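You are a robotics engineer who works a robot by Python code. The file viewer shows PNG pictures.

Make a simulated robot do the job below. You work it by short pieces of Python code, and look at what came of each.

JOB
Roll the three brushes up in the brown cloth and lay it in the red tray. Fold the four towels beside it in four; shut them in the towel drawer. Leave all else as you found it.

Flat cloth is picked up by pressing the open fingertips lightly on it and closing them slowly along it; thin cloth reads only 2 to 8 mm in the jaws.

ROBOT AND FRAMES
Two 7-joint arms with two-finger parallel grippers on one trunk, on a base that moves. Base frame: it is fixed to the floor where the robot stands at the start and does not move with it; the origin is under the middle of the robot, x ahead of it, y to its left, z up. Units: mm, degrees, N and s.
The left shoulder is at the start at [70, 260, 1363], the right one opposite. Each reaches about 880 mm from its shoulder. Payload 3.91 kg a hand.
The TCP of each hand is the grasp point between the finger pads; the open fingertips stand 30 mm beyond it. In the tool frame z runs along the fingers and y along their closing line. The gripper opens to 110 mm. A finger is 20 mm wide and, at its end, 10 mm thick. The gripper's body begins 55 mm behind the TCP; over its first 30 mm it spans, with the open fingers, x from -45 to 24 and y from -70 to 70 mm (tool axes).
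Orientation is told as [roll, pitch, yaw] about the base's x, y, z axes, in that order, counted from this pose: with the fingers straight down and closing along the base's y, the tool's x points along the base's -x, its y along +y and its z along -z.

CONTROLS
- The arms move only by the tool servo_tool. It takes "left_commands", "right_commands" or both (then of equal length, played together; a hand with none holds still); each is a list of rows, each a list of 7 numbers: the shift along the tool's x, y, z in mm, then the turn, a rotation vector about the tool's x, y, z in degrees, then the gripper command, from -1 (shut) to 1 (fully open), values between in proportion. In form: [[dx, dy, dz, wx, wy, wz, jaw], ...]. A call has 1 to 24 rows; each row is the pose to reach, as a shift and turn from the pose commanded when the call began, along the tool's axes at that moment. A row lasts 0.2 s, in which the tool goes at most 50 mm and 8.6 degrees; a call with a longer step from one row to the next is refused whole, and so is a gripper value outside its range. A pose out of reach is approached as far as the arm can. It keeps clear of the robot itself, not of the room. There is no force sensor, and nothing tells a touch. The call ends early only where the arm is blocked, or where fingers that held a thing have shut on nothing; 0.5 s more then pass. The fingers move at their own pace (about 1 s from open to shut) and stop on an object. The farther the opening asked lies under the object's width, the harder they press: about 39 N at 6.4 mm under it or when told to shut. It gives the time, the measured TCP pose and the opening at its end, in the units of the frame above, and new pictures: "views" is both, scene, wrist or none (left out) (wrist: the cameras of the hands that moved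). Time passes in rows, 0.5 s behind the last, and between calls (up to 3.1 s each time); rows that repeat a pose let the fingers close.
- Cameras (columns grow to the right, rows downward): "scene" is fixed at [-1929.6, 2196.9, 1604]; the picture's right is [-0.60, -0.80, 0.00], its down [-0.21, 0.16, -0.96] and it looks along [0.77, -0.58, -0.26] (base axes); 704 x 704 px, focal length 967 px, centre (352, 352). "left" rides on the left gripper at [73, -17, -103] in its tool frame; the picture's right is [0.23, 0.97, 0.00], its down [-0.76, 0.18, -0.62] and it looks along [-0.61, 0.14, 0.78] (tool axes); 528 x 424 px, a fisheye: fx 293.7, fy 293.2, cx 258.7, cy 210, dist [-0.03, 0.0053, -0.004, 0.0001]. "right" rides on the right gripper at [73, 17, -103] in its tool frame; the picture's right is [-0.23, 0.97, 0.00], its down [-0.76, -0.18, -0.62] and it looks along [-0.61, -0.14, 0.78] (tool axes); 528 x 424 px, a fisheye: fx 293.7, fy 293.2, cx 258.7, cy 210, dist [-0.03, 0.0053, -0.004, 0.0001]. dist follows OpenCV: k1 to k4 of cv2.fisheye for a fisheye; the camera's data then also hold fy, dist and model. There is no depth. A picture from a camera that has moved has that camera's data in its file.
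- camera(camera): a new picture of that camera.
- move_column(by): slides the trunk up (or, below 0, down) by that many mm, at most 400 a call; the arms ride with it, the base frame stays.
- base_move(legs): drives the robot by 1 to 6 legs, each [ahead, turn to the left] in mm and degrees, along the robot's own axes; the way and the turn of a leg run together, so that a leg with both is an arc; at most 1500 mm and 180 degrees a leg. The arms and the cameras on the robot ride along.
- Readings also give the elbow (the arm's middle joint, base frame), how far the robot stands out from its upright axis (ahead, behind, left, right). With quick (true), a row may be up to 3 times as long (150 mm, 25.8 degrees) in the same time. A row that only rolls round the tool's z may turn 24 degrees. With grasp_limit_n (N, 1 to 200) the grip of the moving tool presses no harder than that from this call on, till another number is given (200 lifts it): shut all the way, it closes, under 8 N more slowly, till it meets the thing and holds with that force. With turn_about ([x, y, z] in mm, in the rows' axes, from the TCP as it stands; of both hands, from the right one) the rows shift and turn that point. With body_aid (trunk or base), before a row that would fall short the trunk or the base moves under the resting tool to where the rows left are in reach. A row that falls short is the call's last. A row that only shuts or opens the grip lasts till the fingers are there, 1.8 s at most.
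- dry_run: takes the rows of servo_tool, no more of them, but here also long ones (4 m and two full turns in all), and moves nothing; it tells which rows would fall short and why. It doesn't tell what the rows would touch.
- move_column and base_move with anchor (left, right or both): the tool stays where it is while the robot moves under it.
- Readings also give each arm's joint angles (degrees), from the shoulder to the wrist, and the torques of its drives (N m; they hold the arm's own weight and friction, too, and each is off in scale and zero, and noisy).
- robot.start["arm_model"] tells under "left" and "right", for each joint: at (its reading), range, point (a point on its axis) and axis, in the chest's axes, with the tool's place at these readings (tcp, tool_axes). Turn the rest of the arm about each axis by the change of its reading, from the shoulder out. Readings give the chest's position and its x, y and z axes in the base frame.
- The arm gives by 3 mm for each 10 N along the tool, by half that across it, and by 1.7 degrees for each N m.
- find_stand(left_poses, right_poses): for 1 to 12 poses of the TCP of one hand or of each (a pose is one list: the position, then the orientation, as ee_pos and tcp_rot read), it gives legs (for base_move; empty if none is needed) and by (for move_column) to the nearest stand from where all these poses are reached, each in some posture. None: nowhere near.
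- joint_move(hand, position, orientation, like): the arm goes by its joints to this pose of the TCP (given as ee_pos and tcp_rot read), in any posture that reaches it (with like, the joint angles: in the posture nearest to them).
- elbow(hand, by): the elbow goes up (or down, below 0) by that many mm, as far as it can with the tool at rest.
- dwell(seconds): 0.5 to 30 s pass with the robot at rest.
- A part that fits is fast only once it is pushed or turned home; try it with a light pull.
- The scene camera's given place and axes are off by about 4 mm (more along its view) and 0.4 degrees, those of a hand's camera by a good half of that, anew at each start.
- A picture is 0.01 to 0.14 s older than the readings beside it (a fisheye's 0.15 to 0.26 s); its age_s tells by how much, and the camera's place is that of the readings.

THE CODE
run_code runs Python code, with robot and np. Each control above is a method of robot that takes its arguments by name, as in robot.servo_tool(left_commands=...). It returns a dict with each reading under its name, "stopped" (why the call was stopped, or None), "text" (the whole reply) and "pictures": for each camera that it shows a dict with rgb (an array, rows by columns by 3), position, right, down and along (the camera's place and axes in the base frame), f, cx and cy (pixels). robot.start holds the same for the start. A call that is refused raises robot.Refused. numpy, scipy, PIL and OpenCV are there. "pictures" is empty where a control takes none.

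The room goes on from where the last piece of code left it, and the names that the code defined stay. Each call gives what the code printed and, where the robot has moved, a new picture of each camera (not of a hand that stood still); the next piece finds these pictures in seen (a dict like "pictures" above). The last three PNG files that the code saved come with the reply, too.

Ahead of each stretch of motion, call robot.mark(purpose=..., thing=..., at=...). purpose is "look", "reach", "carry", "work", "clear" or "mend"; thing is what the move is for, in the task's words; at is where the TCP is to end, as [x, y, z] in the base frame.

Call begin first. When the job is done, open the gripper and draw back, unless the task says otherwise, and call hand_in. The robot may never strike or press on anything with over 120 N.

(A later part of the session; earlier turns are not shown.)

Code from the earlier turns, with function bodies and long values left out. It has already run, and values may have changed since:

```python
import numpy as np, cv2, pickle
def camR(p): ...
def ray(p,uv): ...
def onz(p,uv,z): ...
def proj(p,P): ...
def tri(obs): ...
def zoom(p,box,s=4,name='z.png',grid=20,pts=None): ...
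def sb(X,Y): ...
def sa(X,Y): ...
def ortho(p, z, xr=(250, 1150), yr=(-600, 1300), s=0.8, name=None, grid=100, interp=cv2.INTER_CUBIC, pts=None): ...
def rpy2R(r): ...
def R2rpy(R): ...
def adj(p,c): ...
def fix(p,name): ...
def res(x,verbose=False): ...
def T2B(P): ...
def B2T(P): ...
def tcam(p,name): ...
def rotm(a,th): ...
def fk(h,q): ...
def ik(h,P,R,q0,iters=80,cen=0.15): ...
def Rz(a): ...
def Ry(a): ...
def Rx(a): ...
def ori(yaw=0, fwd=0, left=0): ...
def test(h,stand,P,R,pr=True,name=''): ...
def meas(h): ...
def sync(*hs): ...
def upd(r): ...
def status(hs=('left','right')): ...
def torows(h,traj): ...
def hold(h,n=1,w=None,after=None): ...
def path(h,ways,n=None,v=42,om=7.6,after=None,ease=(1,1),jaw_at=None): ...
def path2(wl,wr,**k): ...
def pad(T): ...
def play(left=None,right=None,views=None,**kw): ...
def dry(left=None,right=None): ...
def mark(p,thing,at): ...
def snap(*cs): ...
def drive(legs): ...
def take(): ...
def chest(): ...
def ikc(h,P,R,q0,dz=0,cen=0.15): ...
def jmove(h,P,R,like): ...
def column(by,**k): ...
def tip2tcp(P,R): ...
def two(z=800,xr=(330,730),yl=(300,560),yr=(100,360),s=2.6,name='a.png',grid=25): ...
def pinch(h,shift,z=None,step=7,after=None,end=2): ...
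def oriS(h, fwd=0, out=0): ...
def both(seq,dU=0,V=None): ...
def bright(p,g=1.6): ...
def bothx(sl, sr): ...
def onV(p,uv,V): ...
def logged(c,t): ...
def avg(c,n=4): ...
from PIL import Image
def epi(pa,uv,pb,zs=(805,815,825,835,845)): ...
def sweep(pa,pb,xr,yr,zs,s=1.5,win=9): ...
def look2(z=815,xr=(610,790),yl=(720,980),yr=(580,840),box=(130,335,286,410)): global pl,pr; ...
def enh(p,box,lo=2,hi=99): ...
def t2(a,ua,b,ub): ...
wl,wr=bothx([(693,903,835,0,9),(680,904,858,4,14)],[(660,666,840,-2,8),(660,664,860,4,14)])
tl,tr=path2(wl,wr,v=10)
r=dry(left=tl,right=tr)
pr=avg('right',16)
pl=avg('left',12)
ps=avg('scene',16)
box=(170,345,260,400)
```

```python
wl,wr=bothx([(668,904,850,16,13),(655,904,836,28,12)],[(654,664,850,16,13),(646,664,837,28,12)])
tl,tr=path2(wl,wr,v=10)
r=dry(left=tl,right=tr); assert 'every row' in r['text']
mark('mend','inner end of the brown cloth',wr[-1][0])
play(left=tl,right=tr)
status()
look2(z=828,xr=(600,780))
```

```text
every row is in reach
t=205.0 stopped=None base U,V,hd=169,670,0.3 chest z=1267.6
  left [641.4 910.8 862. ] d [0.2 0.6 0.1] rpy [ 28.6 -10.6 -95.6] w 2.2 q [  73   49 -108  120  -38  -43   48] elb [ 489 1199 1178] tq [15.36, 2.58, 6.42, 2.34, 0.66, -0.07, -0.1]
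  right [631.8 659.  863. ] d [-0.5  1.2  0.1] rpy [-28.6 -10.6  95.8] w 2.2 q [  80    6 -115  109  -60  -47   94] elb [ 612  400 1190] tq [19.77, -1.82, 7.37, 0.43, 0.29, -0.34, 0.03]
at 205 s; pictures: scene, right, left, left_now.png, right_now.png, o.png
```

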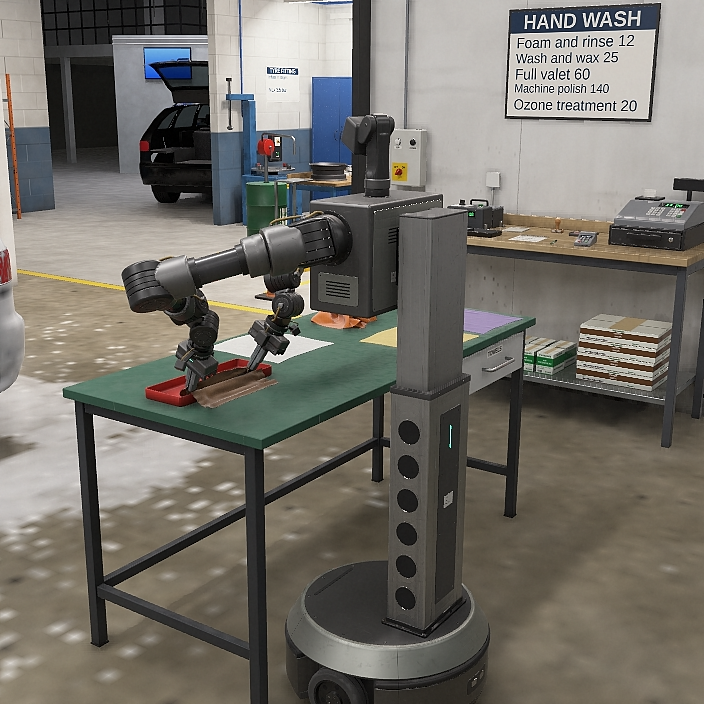

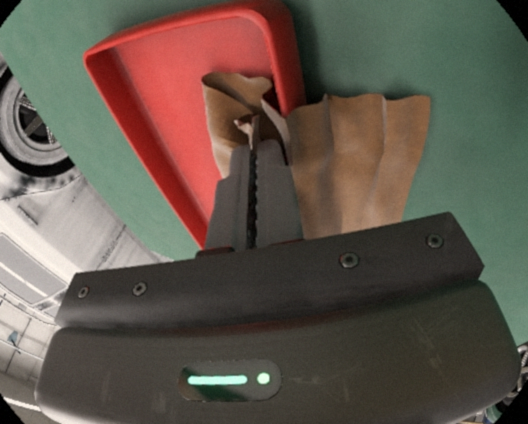

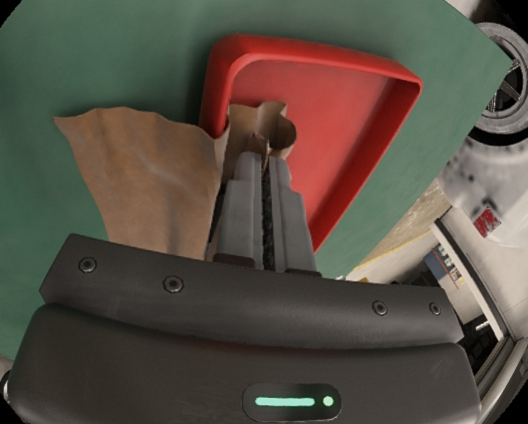

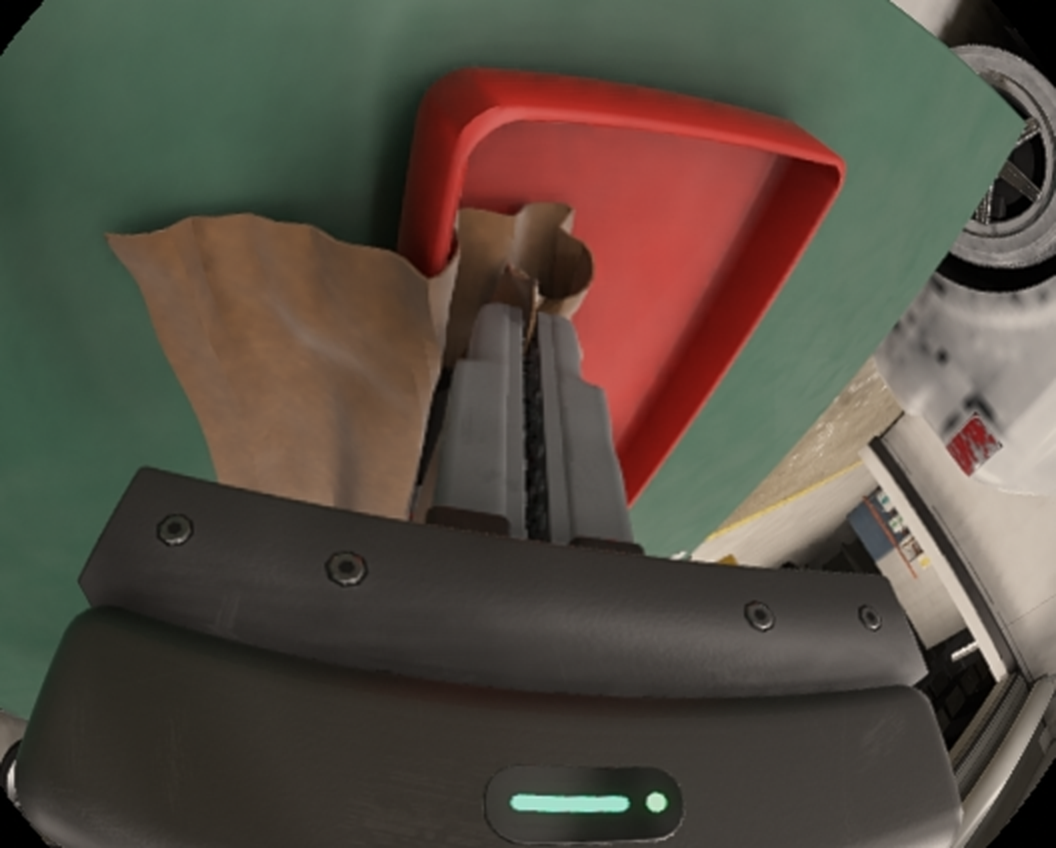

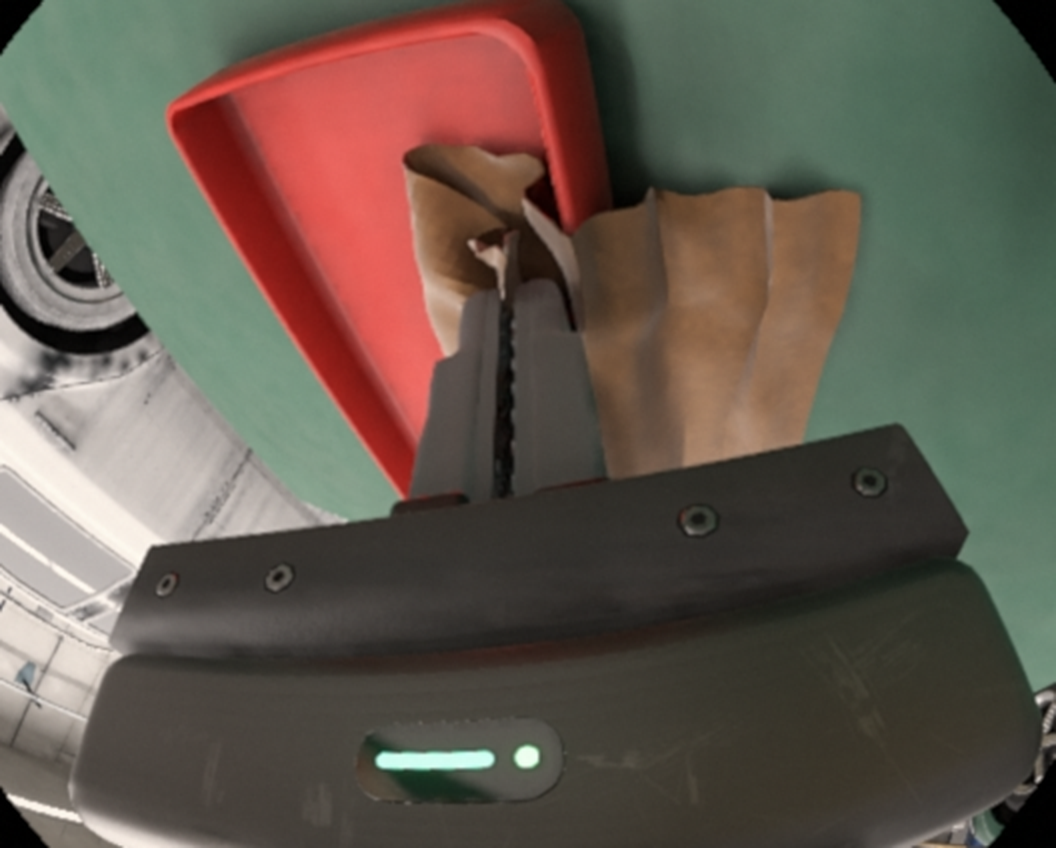

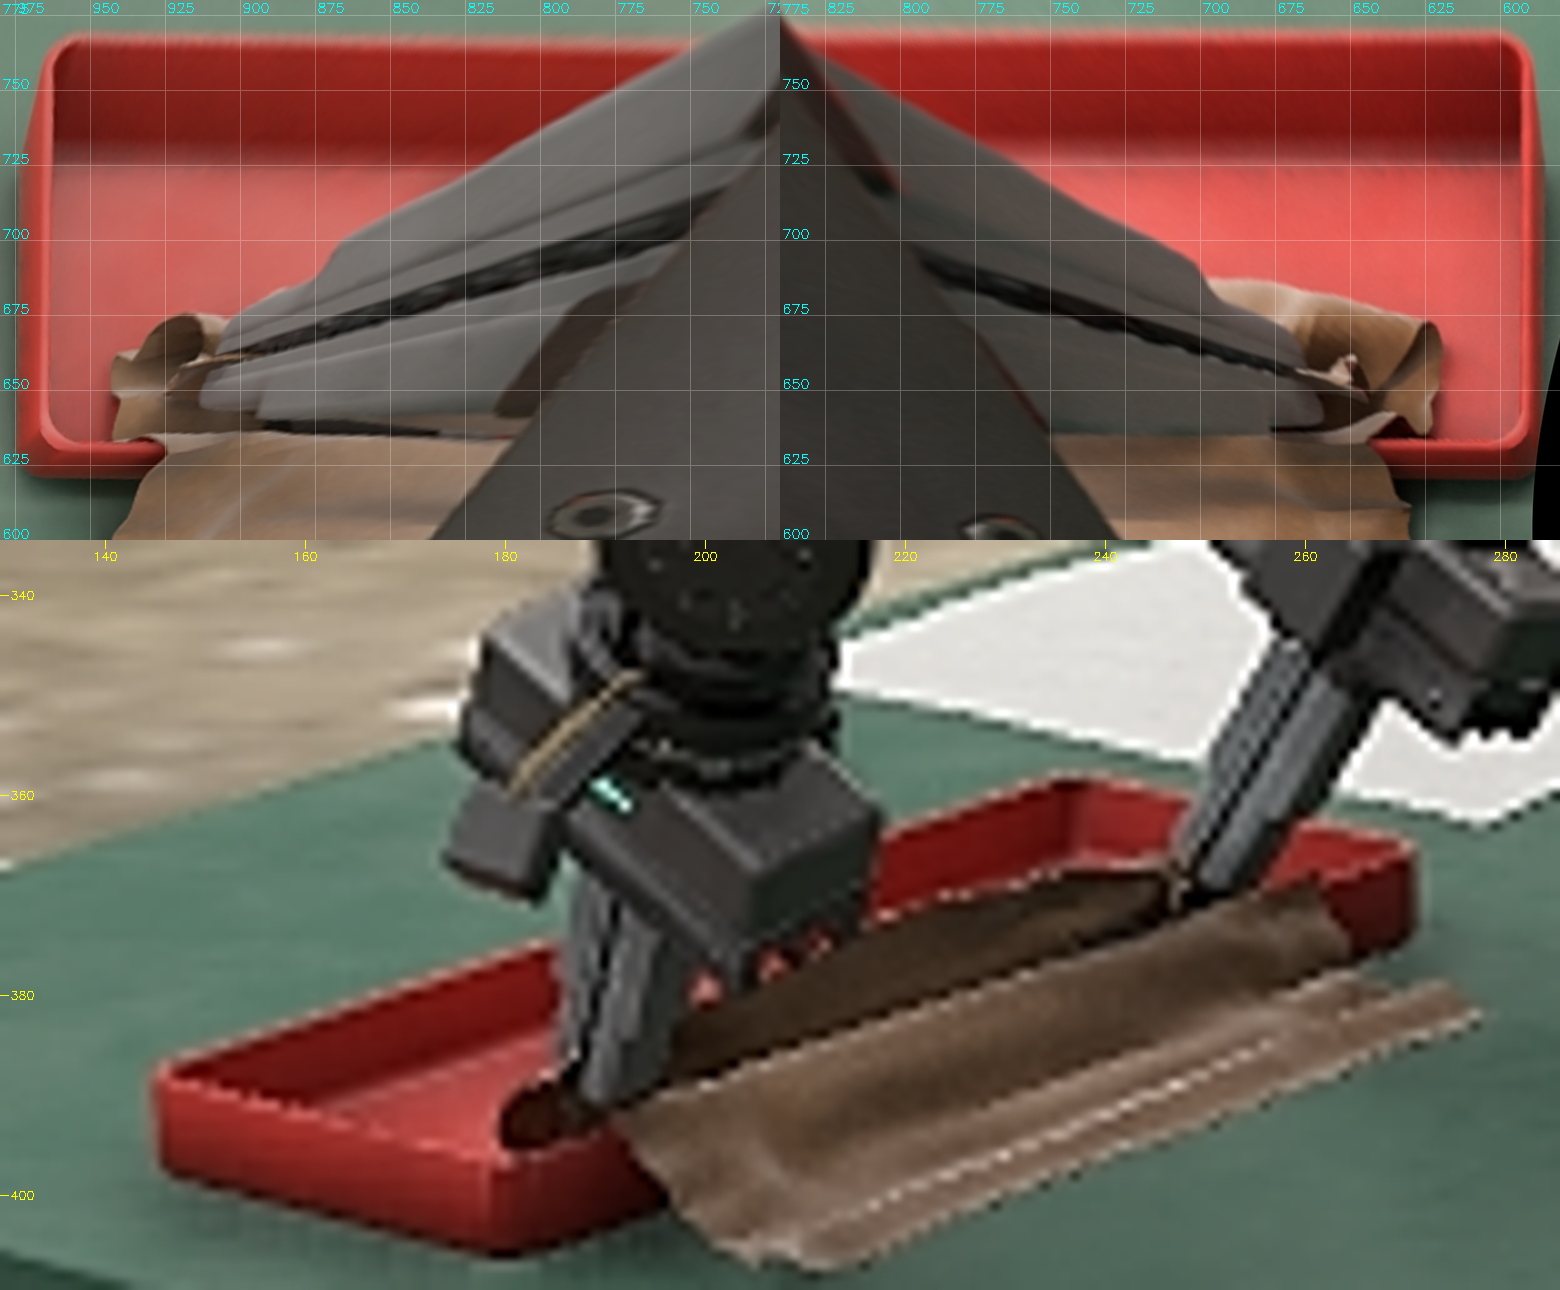

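```python
wl,wr=bothx([(657,904,838,26,12,16),(655,892,839,18,14,24),(650,868,840,12,17,26)],[(648,664,839,26,12,16),(649,678,839,18,14,24),(649,705,840,12,17,26)])
tl=[wl[0]]*2; tr=[wr[0]]*2
a,b=path2(wl[1:],wr[1:],after=(tl,tr),v=12); tl+=a; tr+=b
r=dry(left=tl,right=tr); assert 'every row' in r['text']
mark('mend','inner end of the brown cloth',wr[-1][0])
play(left=tl,right=tr)
status()
look2(z=835,xr=(600,780))
```

```text
every row is in reach
t=207.2 stopped=None base U,V,hd=169,670,0.3 chest z=1269.8
  left [644.5 877.4 868.1] d [0.4 0.6 0. ] rpy [ 12.5 -16.8 -93.7] w 26.6 q [  78   43 -106  112  -48  -20   58] elb [ 524 1168 1198] tq [17.22, 1.23, 7.22, 1.66, 0.52, 0.12, -0.12]
  right [642.8 697.1 868.4] d [-0.2  0.8  0.3] rpy [-12.8 -16.7  93.8] w 26.6 q [  80    7 -108   99  -54  -24   84] elb [ 612  396 1194] tq [20.2, -2.08, 8.38, 0.14, 0.64, -0.16, -0.05]
at 207 s; pictures: scene, right, left, left_now.png, right_now.png, o.png
```

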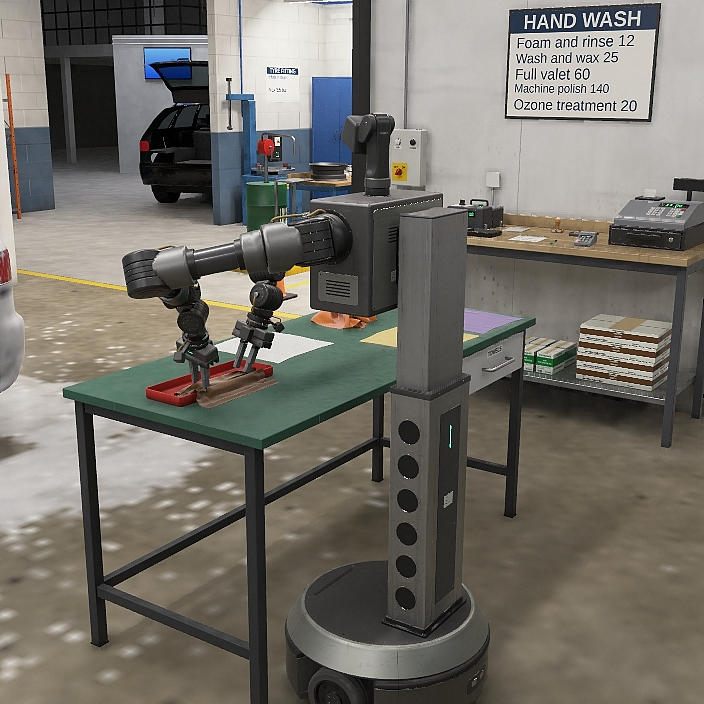

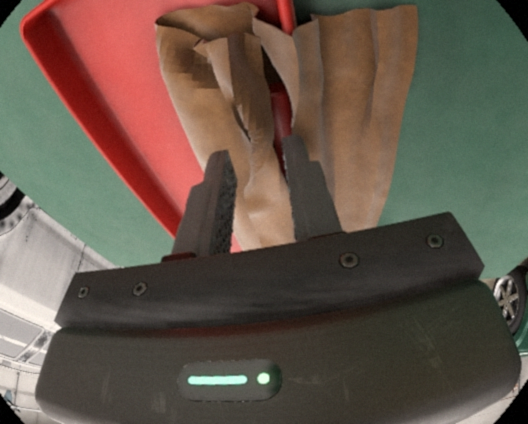

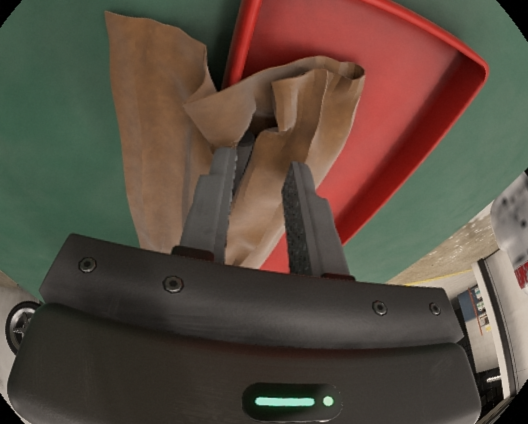

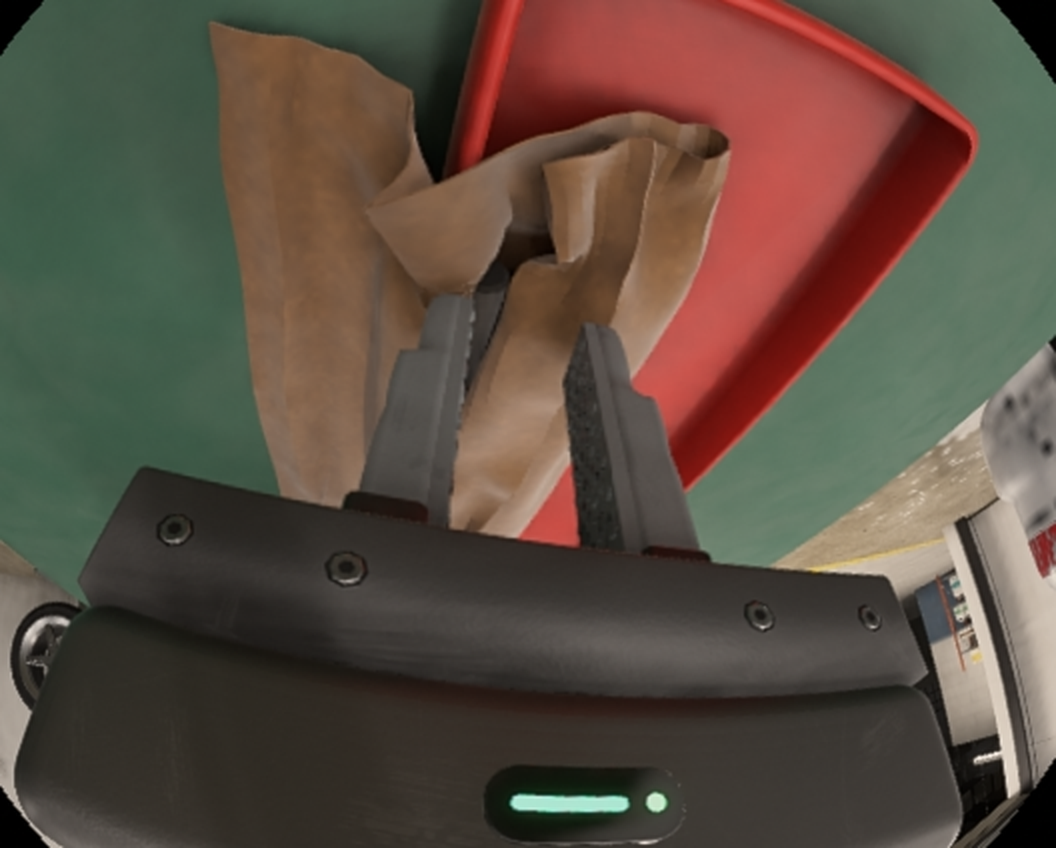

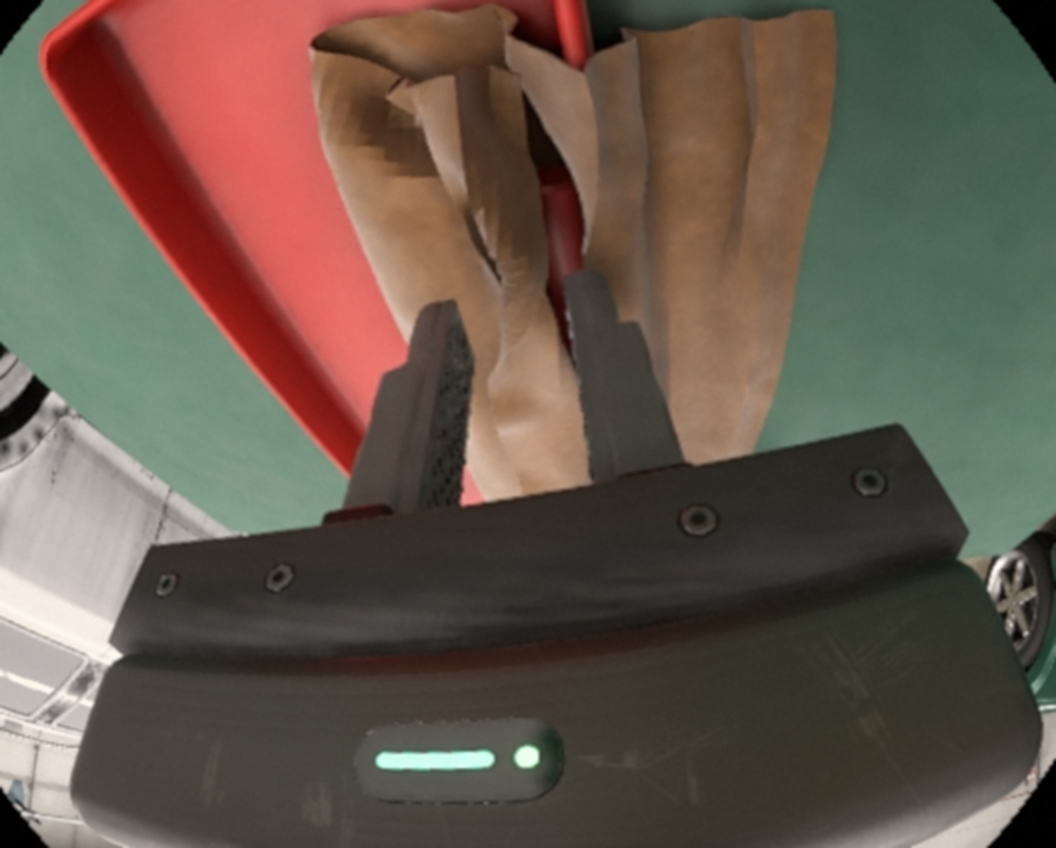

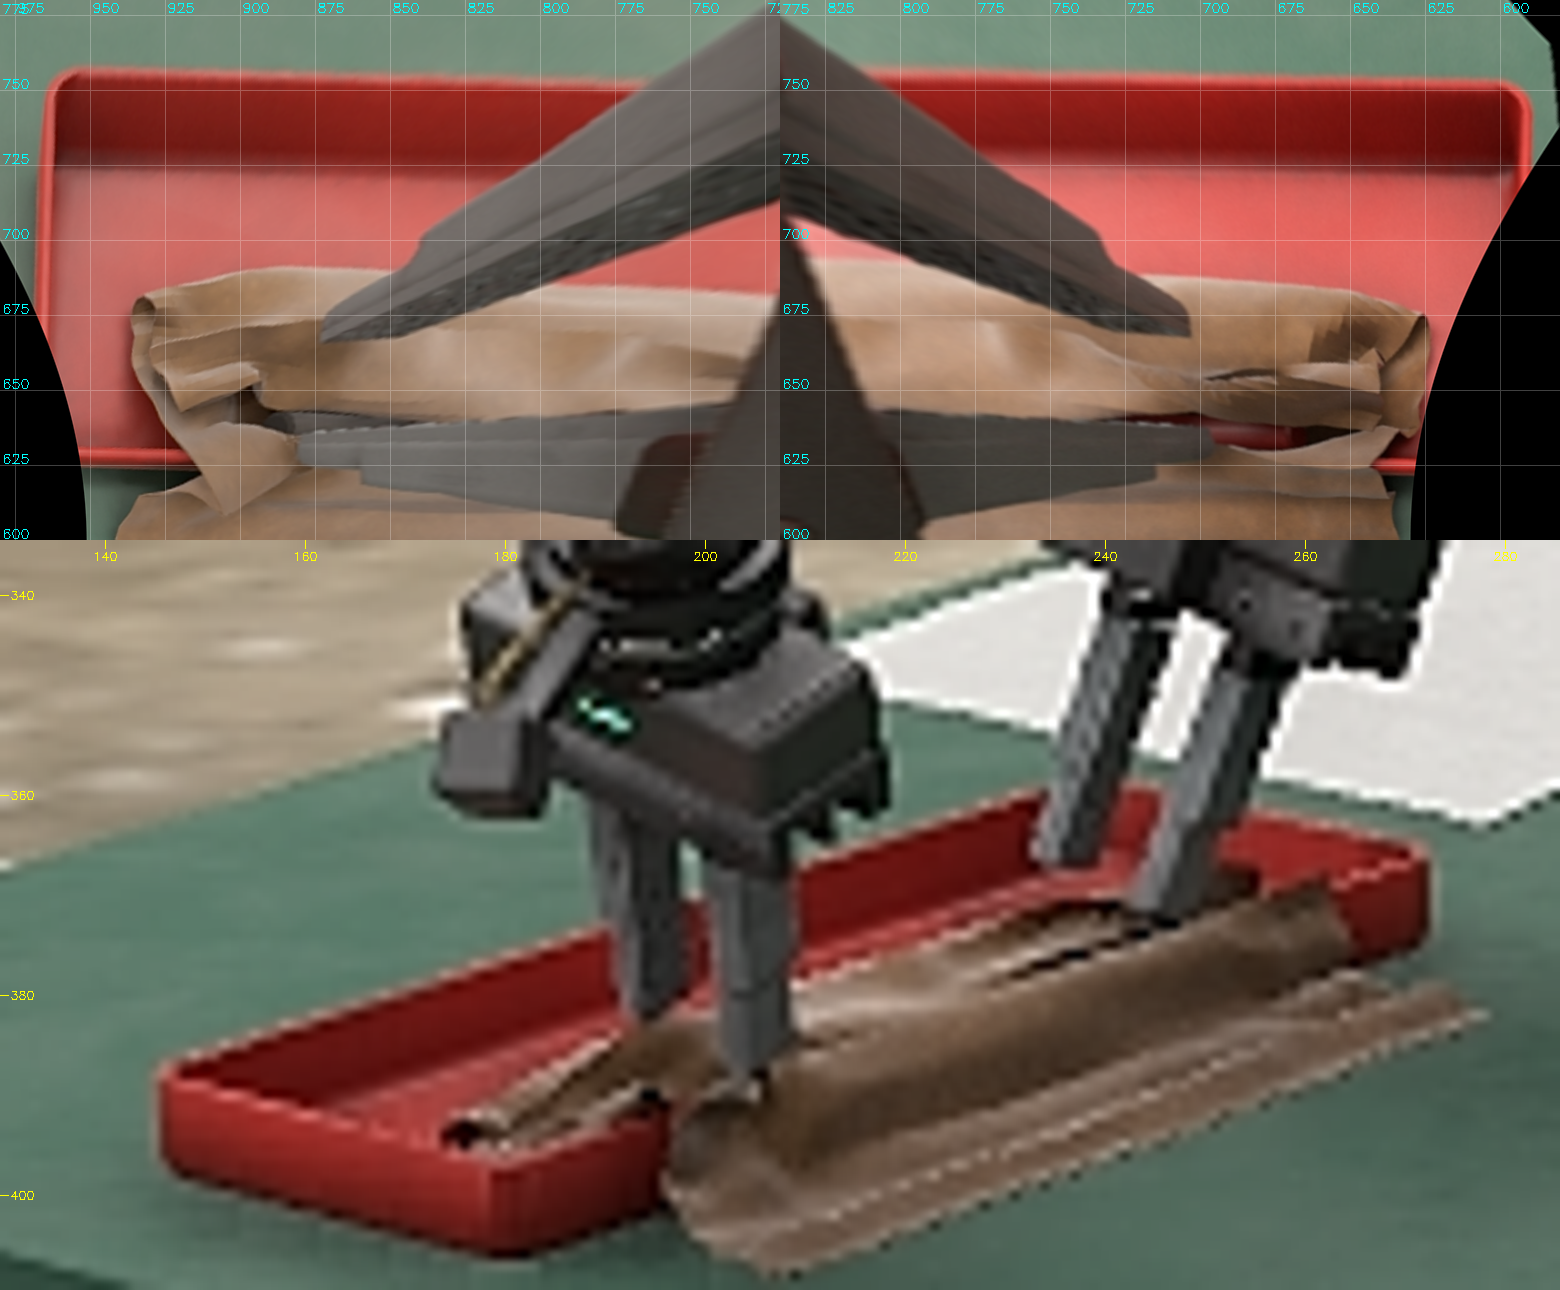

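```python
PL9,PR9=avg('left',12),avg('right',16)
wl,wr=bothx([(669,874,846,2,15,24)],[(660,700,846,-4,15,24)])
tl,tr=path2(wl,wr,v=14,om=5)
r=dry(left=tl,right=tr); assert 'every row' in r['text']
mark('mend','inner end of the brown cloth',wr[-1][0])
play(left=tl,right=tr)
status()
snap('left','right','scene')
PL10,PR10=avg('left',12),avg('right',16)
print(PL9['position'],PL10['position'],PR9['position'],PR10['position'])
rows=[]
for z in (824,830,836):
    rows.append(np.hstack([ortho(bright(p,1.3),z,xr=(625,705),yr=(790,940),s=5,grid=10) for p in (PL9,PL10)]))
Image.fromarray(np.vstack(rows)).save('/tmp/ol.png')
rows=[]
for z in (824,830,836):
    rows.append(np.hstack([ortho(p,z,xr=(620,700),yr=(630,780),s=5,grid=10) for p in (PR9,PR10)]))
Image.fromarray(np.vstack(rows)).save('/tmp/or.png')
```

```text
every row is in reach
t=208.7 stopped=None base U,V,hd=169,670,0.3 chest z=1269.8
  left [668.2 882.2 875.3] d [0.2 0.5 0.3] rpy [  2.2 -15.1 -90.6] w 23.7 q [  81   38 -106  101  -56   -5   60] elb [ 547 1140 1214] tq [18.84, 0.78, 7.59, 0.16, 0.36, 0.16, -0.12]
  right [662.2 693.2 875.4] d [0.2 0.9 0.5] rpy [  4.2 -14.8  89.1] w 23.7 q [  81    5 -105   83  -59    0   78] elb [ 615  412 1204] tq [21.9, -1.95, 8.27, -0.33, 0.61, 0.02, 0.14]
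[610.3 979.4 935.5] [646.2 981.6 951.3] [611.9 599.7 940. ] [652.9 599.  957. ]
at 209 s; pictures: scene, right, left, ol.png, or.png
```

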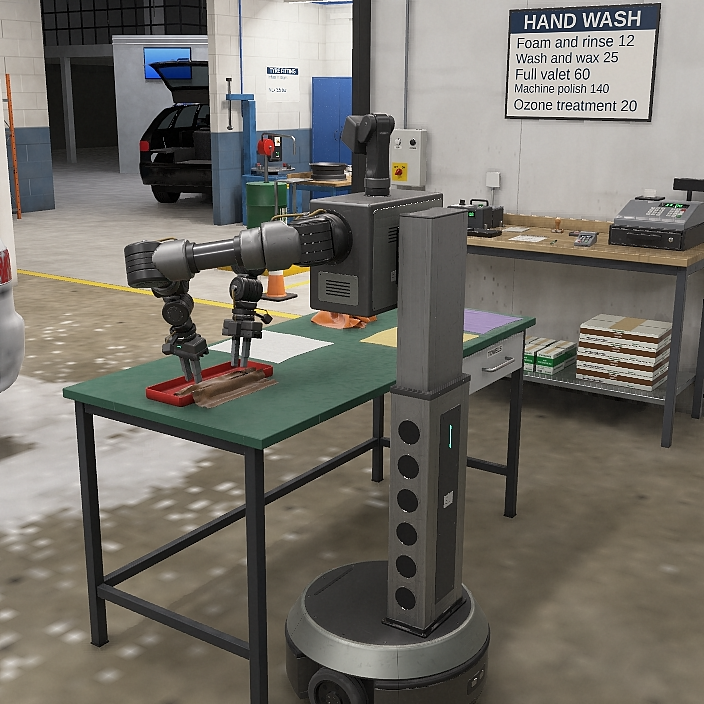

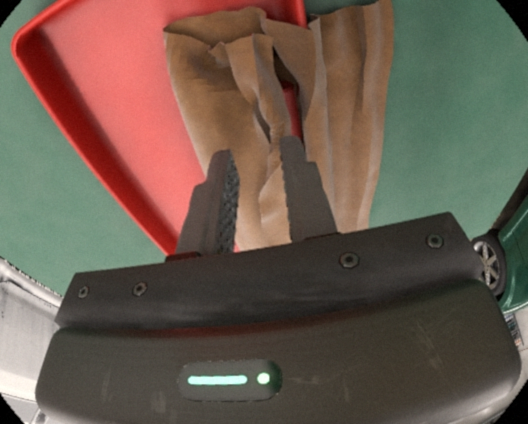

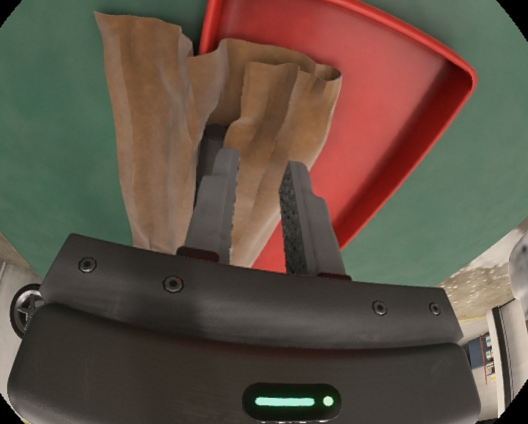

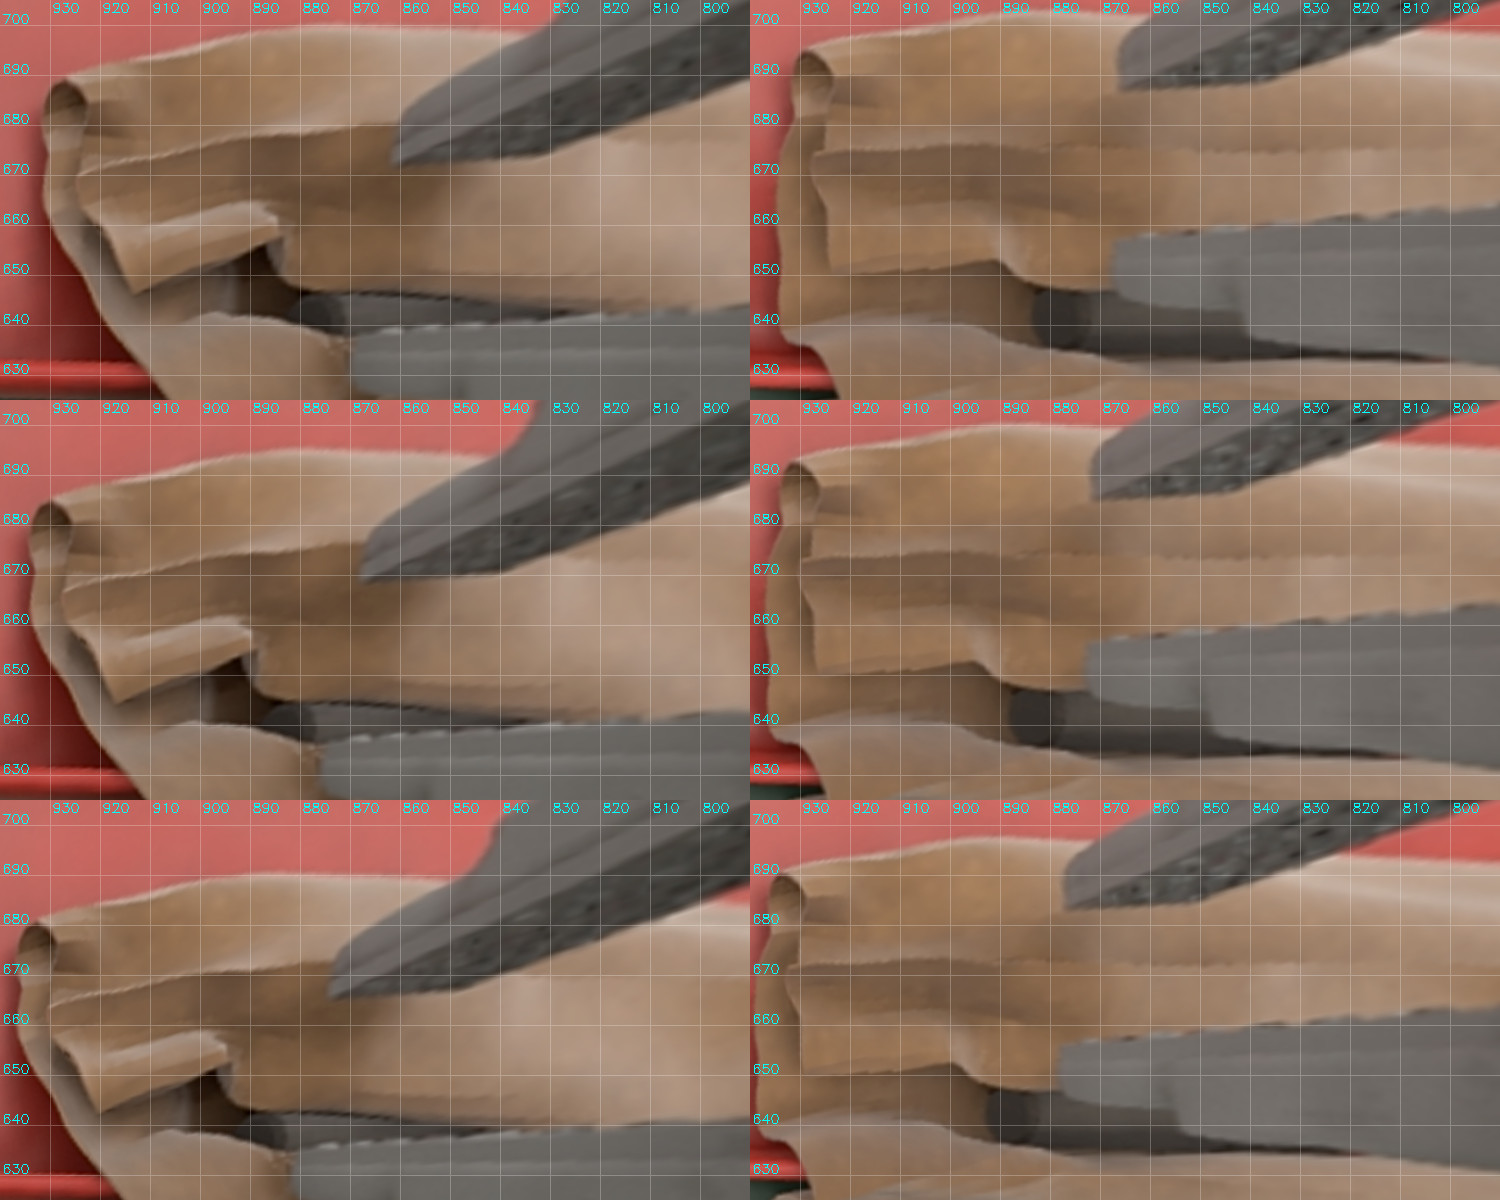

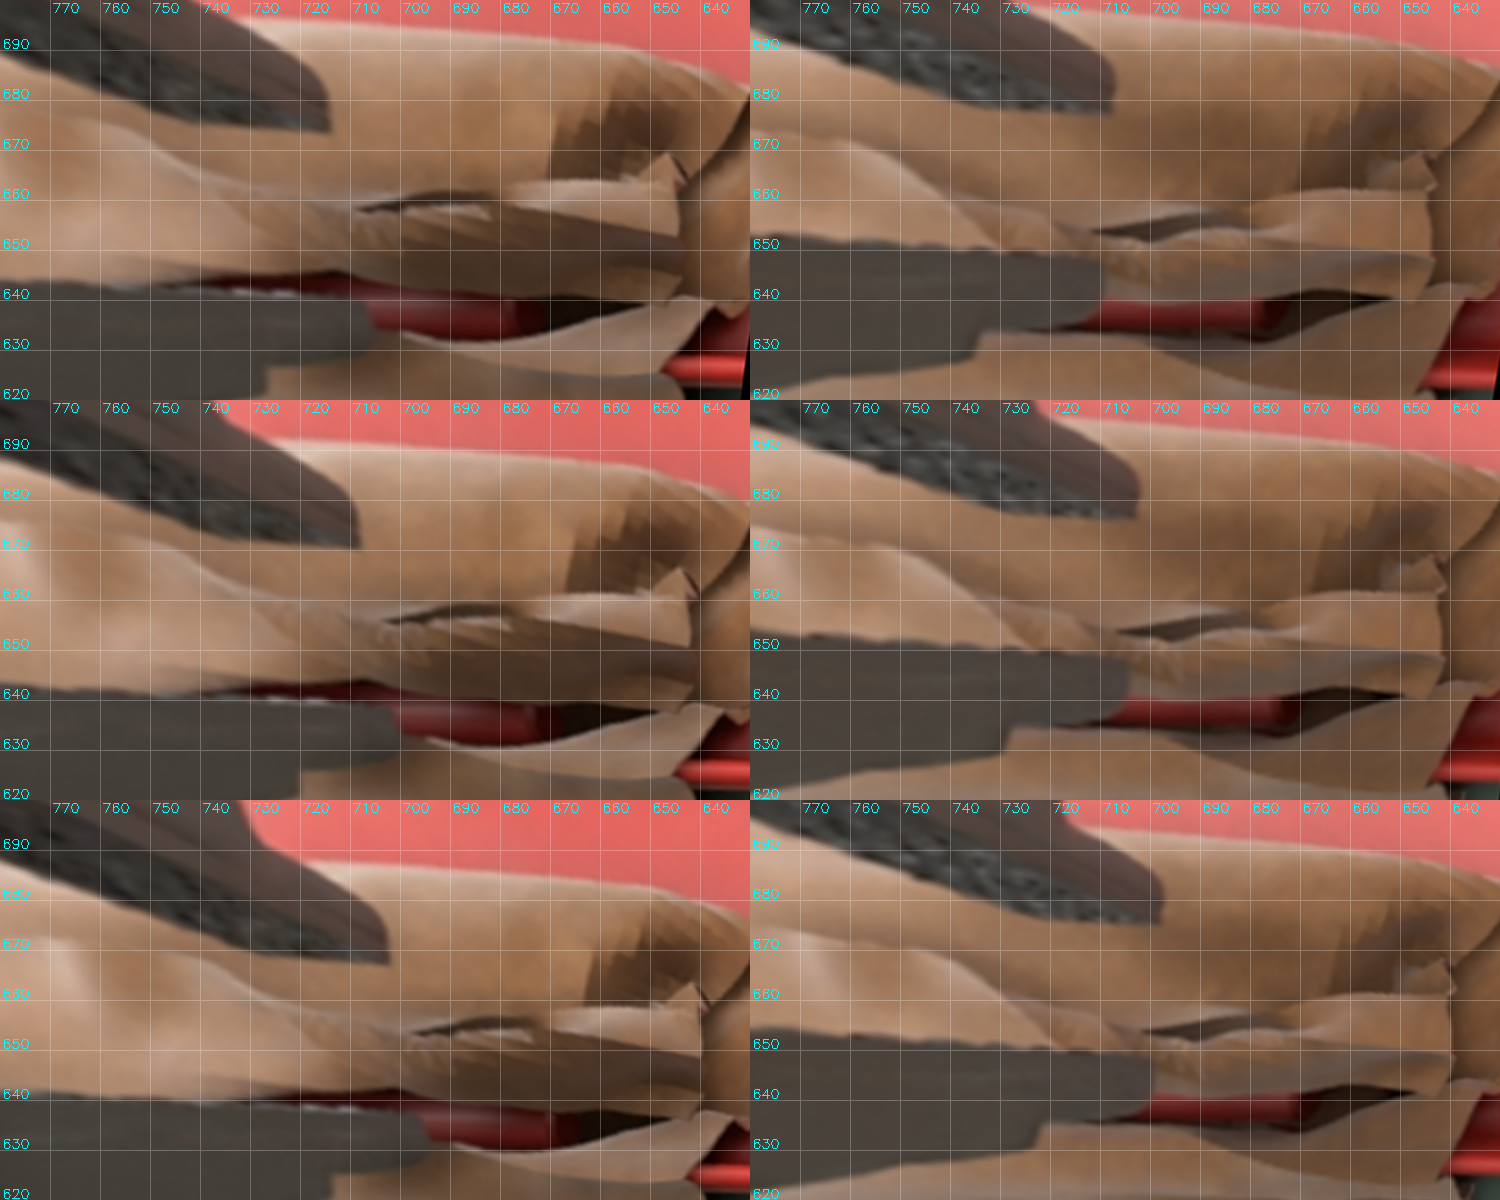

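```python
wl,wr=bothx([(671,867,836,7,5,24),(671,867,827.6,7,3,24)],[(660,672,852,0,15,24)])
tl,tr=path2(wl,wr,v=10,om=5)
cl,_=bothx([(668,867,827.9,7,3,18),(665.5,867,828.3,7,3,13),(661,867,828.6,7,3,0)],[])
tl+=cl+[cl[-1]]*2
r=dry(left=tl,right=tr); assert 'every row' in r['text']
mark('mend','inner end of the brown cloth',wl[-1][0])
play(left=tl,right=tr)
status()
snap('left')
pl=avg('left',10)
box=(190,40,370,220); zoom(enh(pl,box),box,s=6,name='/tmp/zl.png',grid=10)
```

```text
every row is in reach
t=210.8 stopped=None base U,V,hd=169,670,0.3 chest z=1268.8
  left [657.9 869.  858.2] d [ 0.5  0.4 -0.1] rpy [  7.1  -3.1 -90.5] w 1.9 q [  82   30 -110  104  -63  -18   72] elb [ 574 1094 1212] tq [19.58, 0.56, 7.29, 0.34, 0.11, 0.13, -0.06]
  right [659.7 664.8 881.5] d [-0.3  0.6  0.5] rpy [  0.  -14.9  90.1] w 23.7 q [  83   10 -107   92  -57   -5   80] elb [ 615  379 1214] tq [22.06, -1.83, 8.25, -0.81, 0.55, 0.02, 0.07]
at 211 s; pictures: scene, right, left, zl.png
```

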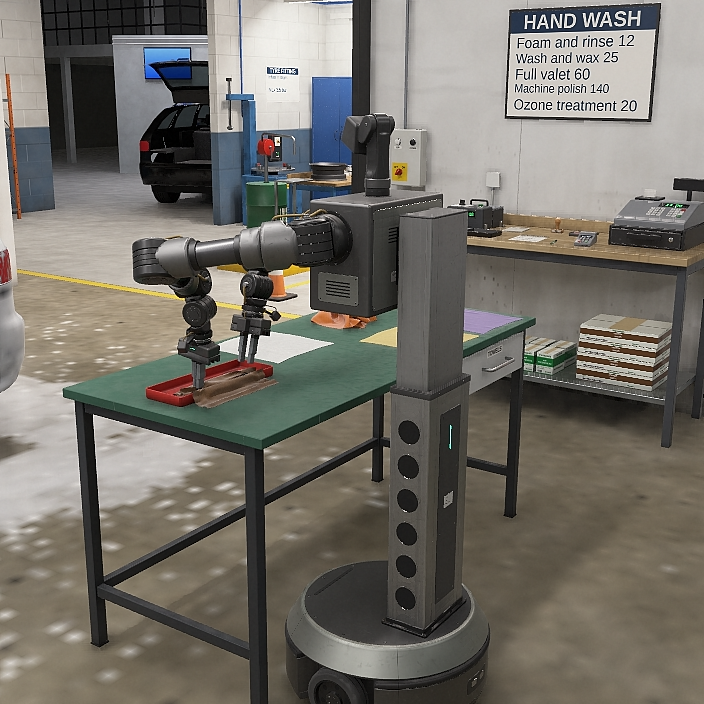

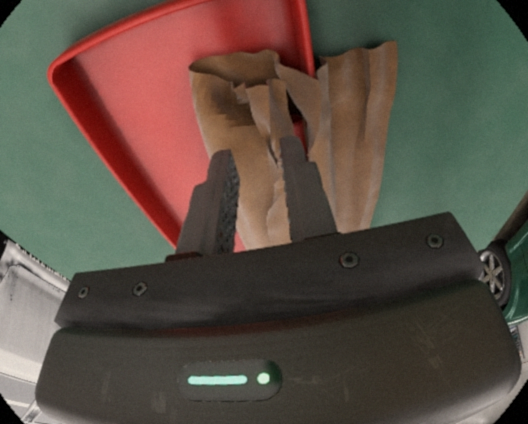

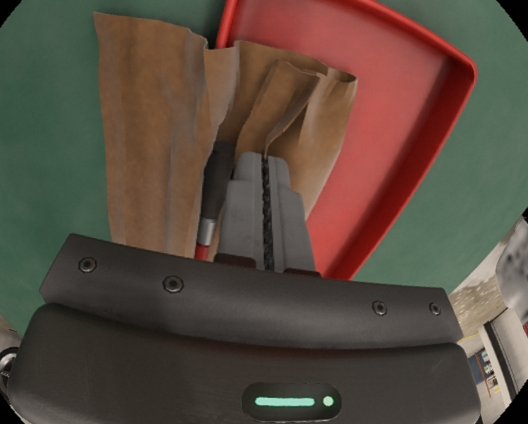

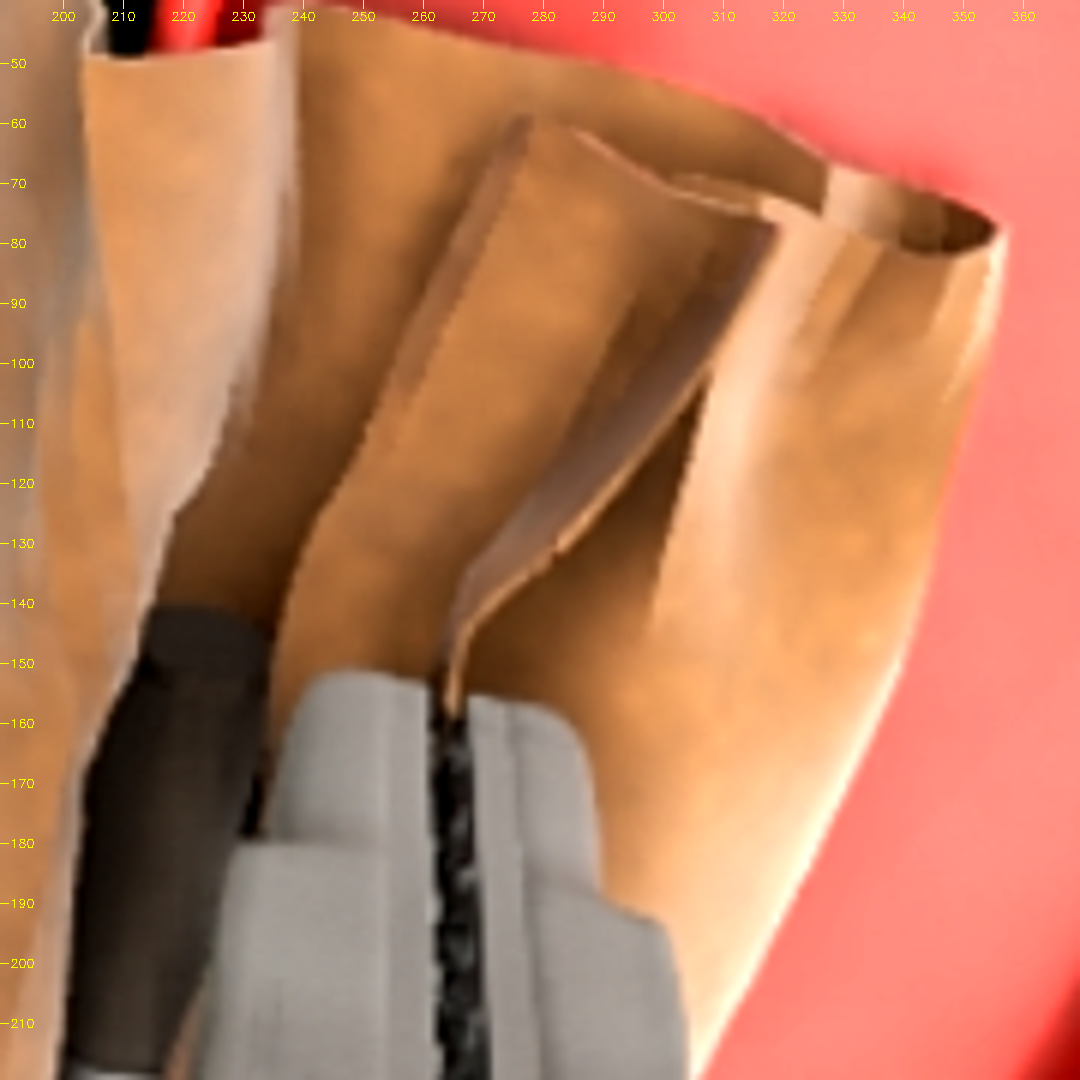

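```python
wl,wr=bothx([(656,868,842,8,7),(640,870,858,14,14)],[(655,690,858,2,15,26)])
tl,tr=path2(wl,wr,v=10,om=5)
r=dry(left=tl,right=tr); assert 'every row' in r['text']
mark('mend','inner end of the brown cloth',wl[-1][0])
play(left=tl,right=tr)
status()
look2(z=836,xr=(600,780))
```

```text
every row is in reach
t=212.4 stopped=None base U,V,hd=169,670,0.3 chest z=1268.7
  left [633.6 877.7 885.9] d [ 0.6  0.4 -0.3] rpy [ 14.4 -13.8 -93.5] w 1.9 q [  81   42 -107  118  -53  -25   65] elb [ 530 1164 1211] tq [17.19, 1.61, 7.56, 1.44, 0.5, 0.15, -0.14]
  right [653.8 683.2 887.5] d [-0.1  0.9  0.5] rpy [ -2.1 -15.   90.6] w 26.6 q [  83    8 -106   93  -58   -8   83] elb [ 617  393 1216] tq [22.14, -2.34, 8.3, -0.11, 0.55, -0.05, 0.1]
at 212 s; pictures: scene, right, left, left_now.png, right_now.png, o.png
```

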